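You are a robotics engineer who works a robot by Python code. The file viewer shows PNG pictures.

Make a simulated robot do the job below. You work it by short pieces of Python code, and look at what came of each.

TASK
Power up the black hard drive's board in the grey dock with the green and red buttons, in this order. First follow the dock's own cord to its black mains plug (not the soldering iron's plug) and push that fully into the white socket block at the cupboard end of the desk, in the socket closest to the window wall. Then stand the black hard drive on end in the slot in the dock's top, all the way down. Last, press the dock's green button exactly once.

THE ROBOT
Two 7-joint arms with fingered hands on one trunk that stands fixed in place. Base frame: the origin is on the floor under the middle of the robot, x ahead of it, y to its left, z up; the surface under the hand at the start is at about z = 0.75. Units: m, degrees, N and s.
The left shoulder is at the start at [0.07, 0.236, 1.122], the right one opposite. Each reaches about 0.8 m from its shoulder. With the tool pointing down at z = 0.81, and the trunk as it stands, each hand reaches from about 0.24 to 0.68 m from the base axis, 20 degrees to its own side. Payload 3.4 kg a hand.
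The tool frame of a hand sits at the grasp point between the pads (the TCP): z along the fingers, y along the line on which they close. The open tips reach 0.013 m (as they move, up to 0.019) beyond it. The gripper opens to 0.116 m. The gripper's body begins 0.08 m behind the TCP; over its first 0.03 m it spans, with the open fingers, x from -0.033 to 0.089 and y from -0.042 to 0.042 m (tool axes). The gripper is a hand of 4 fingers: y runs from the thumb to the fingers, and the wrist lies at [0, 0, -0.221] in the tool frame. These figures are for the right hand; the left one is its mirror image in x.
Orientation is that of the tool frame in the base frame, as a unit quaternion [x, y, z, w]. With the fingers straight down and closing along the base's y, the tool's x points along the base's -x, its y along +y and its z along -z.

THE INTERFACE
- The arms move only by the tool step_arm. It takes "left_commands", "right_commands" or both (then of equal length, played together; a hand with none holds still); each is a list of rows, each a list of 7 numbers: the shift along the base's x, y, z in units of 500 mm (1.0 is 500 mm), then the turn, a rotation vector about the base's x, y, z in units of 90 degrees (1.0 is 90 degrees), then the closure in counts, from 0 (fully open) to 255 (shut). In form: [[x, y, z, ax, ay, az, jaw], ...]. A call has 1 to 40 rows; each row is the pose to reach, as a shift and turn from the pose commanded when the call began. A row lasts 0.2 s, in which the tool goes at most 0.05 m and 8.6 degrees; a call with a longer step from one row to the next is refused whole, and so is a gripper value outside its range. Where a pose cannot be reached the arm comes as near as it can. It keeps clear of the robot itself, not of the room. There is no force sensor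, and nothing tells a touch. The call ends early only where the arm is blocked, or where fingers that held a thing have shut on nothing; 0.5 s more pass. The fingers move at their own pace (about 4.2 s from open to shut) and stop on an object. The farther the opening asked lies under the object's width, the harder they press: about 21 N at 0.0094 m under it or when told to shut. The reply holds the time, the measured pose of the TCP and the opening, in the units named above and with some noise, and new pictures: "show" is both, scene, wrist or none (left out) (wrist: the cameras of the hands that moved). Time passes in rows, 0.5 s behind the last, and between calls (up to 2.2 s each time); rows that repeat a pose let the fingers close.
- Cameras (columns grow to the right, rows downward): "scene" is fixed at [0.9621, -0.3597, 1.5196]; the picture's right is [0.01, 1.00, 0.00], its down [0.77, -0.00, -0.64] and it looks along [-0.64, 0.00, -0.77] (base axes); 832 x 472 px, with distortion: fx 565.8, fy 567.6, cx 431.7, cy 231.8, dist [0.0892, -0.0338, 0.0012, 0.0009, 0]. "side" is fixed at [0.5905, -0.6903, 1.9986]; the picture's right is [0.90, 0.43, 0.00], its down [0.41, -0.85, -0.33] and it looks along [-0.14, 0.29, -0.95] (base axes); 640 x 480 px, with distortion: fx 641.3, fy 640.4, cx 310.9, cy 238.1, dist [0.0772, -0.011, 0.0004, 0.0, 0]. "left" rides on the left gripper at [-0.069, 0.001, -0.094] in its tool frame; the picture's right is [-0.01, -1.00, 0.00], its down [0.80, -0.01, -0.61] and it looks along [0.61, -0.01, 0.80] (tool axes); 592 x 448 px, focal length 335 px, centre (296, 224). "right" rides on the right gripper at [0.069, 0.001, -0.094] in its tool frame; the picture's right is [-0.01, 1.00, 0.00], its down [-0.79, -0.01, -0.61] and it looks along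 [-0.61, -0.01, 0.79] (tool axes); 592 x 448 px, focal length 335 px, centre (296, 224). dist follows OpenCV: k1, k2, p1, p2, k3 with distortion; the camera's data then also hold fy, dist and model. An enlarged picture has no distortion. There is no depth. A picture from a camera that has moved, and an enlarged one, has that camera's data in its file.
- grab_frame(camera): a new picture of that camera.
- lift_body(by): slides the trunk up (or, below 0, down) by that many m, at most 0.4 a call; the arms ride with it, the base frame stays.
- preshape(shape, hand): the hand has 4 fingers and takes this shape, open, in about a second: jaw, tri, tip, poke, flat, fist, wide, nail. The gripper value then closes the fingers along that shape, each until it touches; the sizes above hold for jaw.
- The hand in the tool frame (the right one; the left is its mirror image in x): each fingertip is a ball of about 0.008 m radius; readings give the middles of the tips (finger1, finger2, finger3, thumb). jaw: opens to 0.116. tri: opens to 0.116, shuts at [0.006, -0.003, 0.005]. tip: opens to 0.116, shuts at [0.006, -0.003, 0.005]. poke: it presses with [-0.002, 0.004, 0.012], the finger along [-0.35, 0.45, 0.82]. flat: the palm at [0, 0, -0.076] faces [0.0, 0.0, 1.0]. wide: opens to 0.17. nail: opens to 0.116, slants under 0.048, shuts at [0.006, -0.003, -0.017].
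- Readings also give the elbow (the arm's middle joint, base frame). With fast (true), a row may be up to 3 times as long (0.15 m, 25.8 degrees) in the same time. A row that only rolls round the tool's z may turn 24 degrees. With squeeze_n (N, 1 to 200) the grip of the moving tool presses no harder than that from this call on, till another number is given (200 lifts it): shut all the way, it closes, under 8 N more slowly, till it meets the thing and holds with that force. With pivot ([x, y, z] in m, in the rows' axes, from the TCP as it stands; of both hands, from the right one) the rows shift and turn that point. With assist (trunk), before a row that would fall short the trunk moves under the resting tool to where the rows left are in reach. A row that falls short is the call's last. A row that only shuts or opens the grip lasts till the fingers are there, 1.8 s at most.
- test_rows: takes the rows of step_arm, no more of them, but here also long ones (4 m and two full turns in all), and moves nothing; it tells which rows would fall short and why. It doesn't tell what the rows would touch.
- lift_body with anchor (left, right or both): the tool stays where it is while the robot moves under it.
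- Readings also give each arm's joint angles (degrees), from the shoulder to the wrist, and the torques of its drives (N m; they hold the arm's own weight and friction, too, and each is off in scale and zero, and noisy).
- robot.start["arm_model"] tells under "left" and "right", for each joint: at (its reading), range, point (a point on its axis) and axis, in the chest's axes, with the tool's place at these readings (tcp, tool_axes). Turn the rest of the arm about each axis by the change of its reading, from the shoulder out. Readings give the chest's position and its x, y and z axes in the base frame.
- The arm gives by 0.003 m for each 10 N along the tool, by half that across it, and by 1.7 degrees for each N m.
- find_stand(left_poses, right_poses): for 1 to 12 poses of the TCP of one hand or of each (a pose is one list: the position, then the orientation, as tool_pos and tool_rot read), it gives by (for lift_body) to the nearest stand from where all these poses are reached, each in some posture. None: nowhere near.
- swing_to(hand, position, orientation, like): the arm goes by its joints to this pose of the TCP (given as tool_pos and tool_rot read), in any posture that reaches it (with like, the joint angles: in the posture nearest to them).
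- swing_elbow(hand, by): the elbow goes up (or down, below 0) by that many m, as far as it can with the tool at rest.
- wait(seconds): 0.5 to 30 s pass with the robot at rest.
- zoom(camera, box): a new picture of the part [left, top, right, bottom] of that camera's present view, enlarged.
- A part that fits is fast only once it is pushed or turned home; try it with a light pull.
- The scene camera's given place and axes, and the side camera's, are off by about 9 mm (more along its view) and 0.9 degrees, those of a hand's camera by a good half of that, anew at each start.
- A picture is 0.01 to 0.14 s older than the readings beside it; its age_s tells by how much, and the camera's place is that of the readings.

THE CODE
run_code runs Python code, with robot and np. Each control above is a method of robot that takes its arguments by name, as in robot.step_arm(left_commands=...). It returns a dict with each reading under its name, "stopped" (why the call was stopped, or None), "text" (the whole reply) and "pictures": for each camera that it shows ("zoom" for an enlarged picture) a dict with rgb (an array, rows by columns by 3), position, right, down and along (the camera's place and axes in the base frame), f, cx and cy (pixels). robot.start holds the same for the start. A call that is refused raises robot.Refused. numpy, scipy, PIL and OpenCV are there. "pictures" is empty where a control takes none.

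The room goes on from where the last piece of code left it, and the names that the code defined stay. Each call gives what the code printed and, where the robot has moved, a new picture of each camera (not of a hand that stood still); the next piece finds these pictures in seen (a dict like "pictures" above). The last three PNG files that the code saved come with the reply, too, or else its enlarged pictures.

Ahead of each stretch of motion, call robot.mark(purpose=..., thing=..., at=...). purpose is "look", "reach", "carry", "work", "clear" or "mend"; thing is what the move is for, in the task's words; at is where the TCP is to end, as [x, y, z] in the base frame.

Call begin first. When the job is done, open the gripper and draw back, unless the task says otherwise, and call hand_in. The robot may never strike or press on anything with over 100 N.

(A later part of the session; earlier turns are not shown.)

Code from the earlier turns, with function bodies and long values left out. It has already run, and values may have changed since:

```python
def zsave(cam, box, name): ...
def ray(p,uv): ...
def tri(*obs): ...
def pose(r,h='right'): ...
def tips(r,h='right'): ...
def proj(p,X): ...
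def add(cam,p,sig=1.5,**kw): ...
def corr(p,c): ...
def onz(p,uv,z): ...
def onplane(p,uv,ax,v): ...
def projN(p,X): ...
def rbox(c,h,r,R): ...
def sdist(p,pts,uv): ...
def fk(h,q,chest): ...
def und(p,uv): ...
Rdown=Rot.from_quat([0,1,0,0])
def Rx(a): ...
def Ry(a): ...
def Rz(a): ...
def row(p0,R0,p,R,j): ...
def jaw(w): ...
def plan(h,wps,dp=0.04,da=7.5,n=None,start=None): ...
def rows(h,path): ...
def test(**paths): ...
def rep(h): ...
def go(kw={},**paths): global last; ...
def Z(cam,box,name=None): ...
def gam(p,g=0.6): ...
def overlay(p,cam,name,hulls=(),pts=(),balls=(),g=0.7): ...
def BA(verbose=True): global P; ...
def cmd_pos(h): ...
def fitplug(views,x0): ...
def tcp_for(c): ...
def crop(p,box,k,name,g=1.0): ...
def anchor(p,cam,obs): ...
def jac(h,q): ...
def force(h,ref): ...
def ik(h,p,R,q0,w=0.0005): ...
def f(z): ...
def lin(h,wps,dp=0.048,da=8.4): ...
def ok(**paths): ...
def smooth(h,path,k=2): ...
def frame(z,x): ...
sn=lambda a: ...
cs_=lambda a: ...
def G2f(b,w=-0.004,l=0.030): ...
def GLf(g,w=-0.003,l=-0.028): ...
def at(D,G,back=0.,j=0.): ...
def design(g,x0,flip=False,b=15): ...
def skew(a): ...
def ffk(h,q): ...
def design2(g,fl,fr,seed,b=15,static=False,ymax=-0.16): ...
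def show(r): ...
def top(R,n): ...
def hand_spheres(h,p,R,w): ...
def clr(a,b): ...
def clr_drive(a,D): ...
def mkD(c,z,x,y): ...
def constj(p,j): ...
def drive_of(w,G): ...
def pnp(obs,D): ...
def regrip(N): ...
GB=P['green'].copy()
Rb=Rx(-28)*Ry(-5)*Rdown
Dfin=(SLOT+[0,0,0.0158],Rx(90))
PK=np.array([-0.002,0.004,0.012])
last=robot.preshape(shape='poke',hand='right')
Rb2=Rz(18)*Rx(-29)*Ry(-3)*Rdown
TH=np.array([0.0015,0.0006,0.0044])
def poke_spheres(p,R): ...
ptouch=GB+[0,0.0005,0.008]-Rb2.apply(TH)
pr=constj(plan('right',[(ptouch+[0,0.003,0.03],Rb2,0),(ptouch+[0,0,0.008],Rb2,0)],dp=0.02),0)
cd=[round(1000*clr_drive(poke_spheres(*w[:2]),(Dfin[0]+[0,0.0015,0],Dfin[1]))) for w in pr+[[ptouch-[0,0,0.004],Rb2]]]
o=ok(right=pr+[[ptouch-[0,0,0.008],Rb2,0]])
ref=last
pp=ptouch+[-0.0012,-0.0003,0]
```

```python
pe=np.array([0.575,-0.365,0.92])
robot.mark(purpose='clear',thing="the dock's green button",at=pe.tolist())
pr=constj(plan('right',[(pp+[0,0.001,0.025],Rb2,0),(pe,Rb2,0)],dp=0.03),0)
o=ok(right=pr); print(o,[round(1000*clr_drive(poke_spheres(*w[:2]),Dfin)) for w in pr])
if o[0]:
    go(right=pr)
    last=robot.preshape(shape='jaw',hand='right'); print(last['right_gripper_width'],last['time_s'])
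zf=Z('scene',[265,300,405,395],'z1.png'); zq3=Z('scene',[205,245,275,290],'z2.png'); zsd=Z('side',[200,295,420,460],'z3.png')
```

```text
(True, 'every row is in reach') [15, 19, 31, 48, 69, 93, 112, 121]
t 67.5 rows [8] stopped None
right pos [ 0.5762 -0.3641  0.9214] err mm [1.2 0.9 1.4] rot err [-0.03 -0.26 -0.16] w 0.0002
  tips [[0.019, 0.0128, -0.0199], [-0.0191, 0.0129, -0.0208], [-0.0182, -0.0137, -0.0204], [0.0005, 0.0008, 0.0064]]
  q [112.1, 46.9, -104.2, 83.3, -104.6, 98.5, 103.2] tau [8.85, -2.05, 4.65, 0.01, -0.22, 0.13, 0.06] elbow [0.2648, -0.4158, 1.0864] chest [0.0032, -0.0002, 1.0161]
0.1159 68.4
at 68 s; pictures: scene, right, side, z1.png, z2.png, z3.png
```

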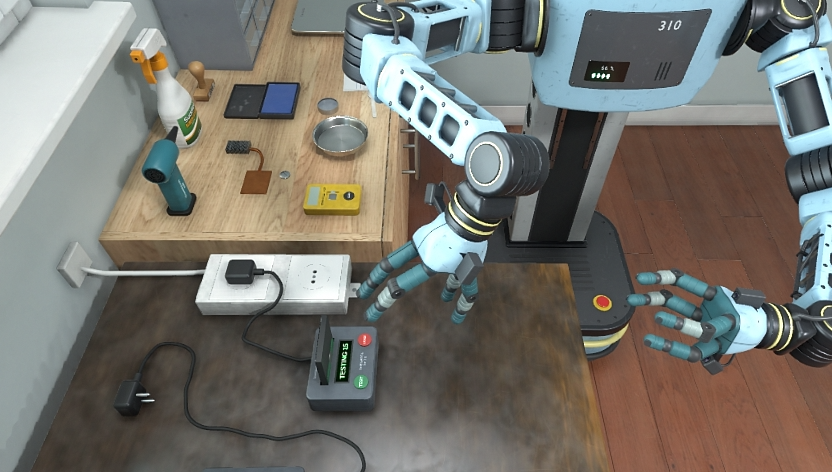

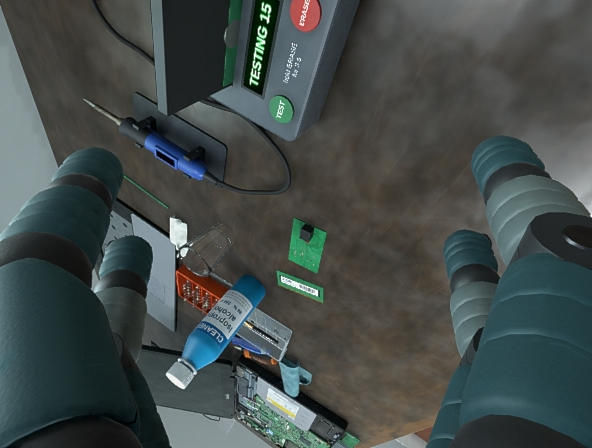

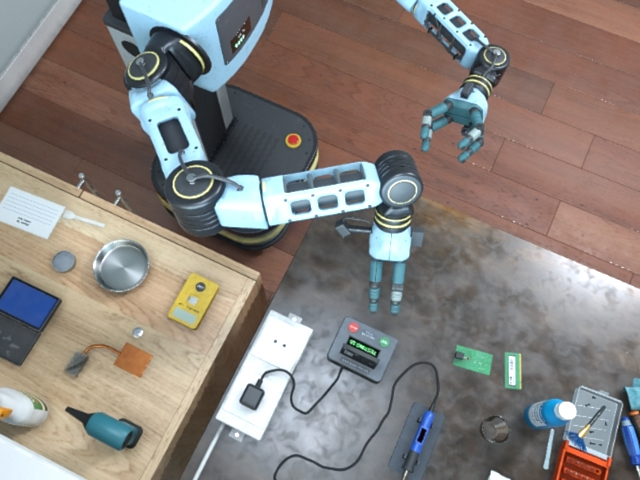

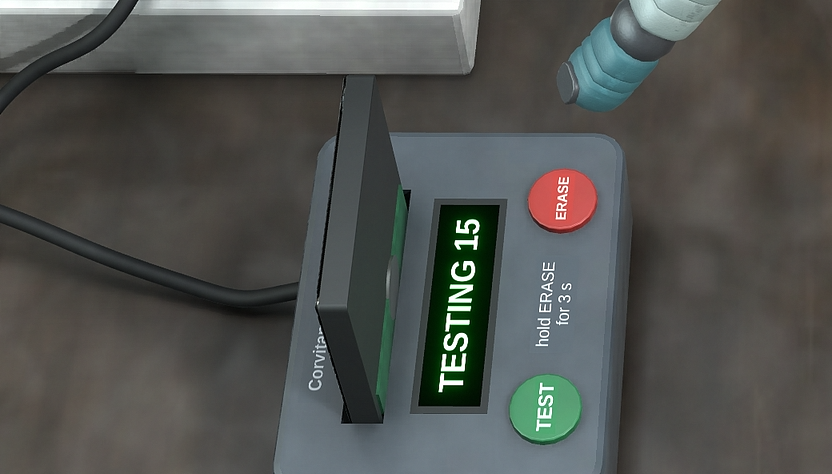

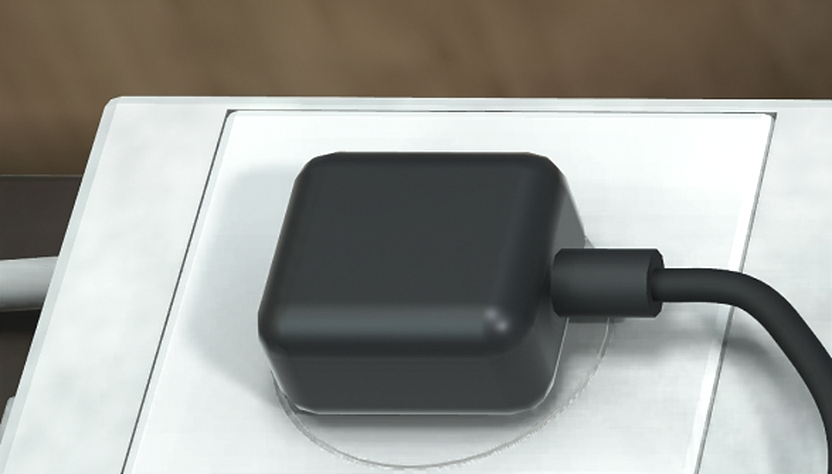

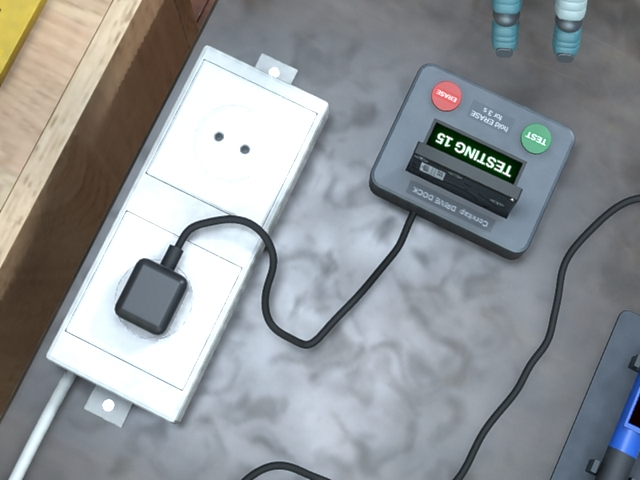

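Request:
hand_in()

```text
Handed in.
```

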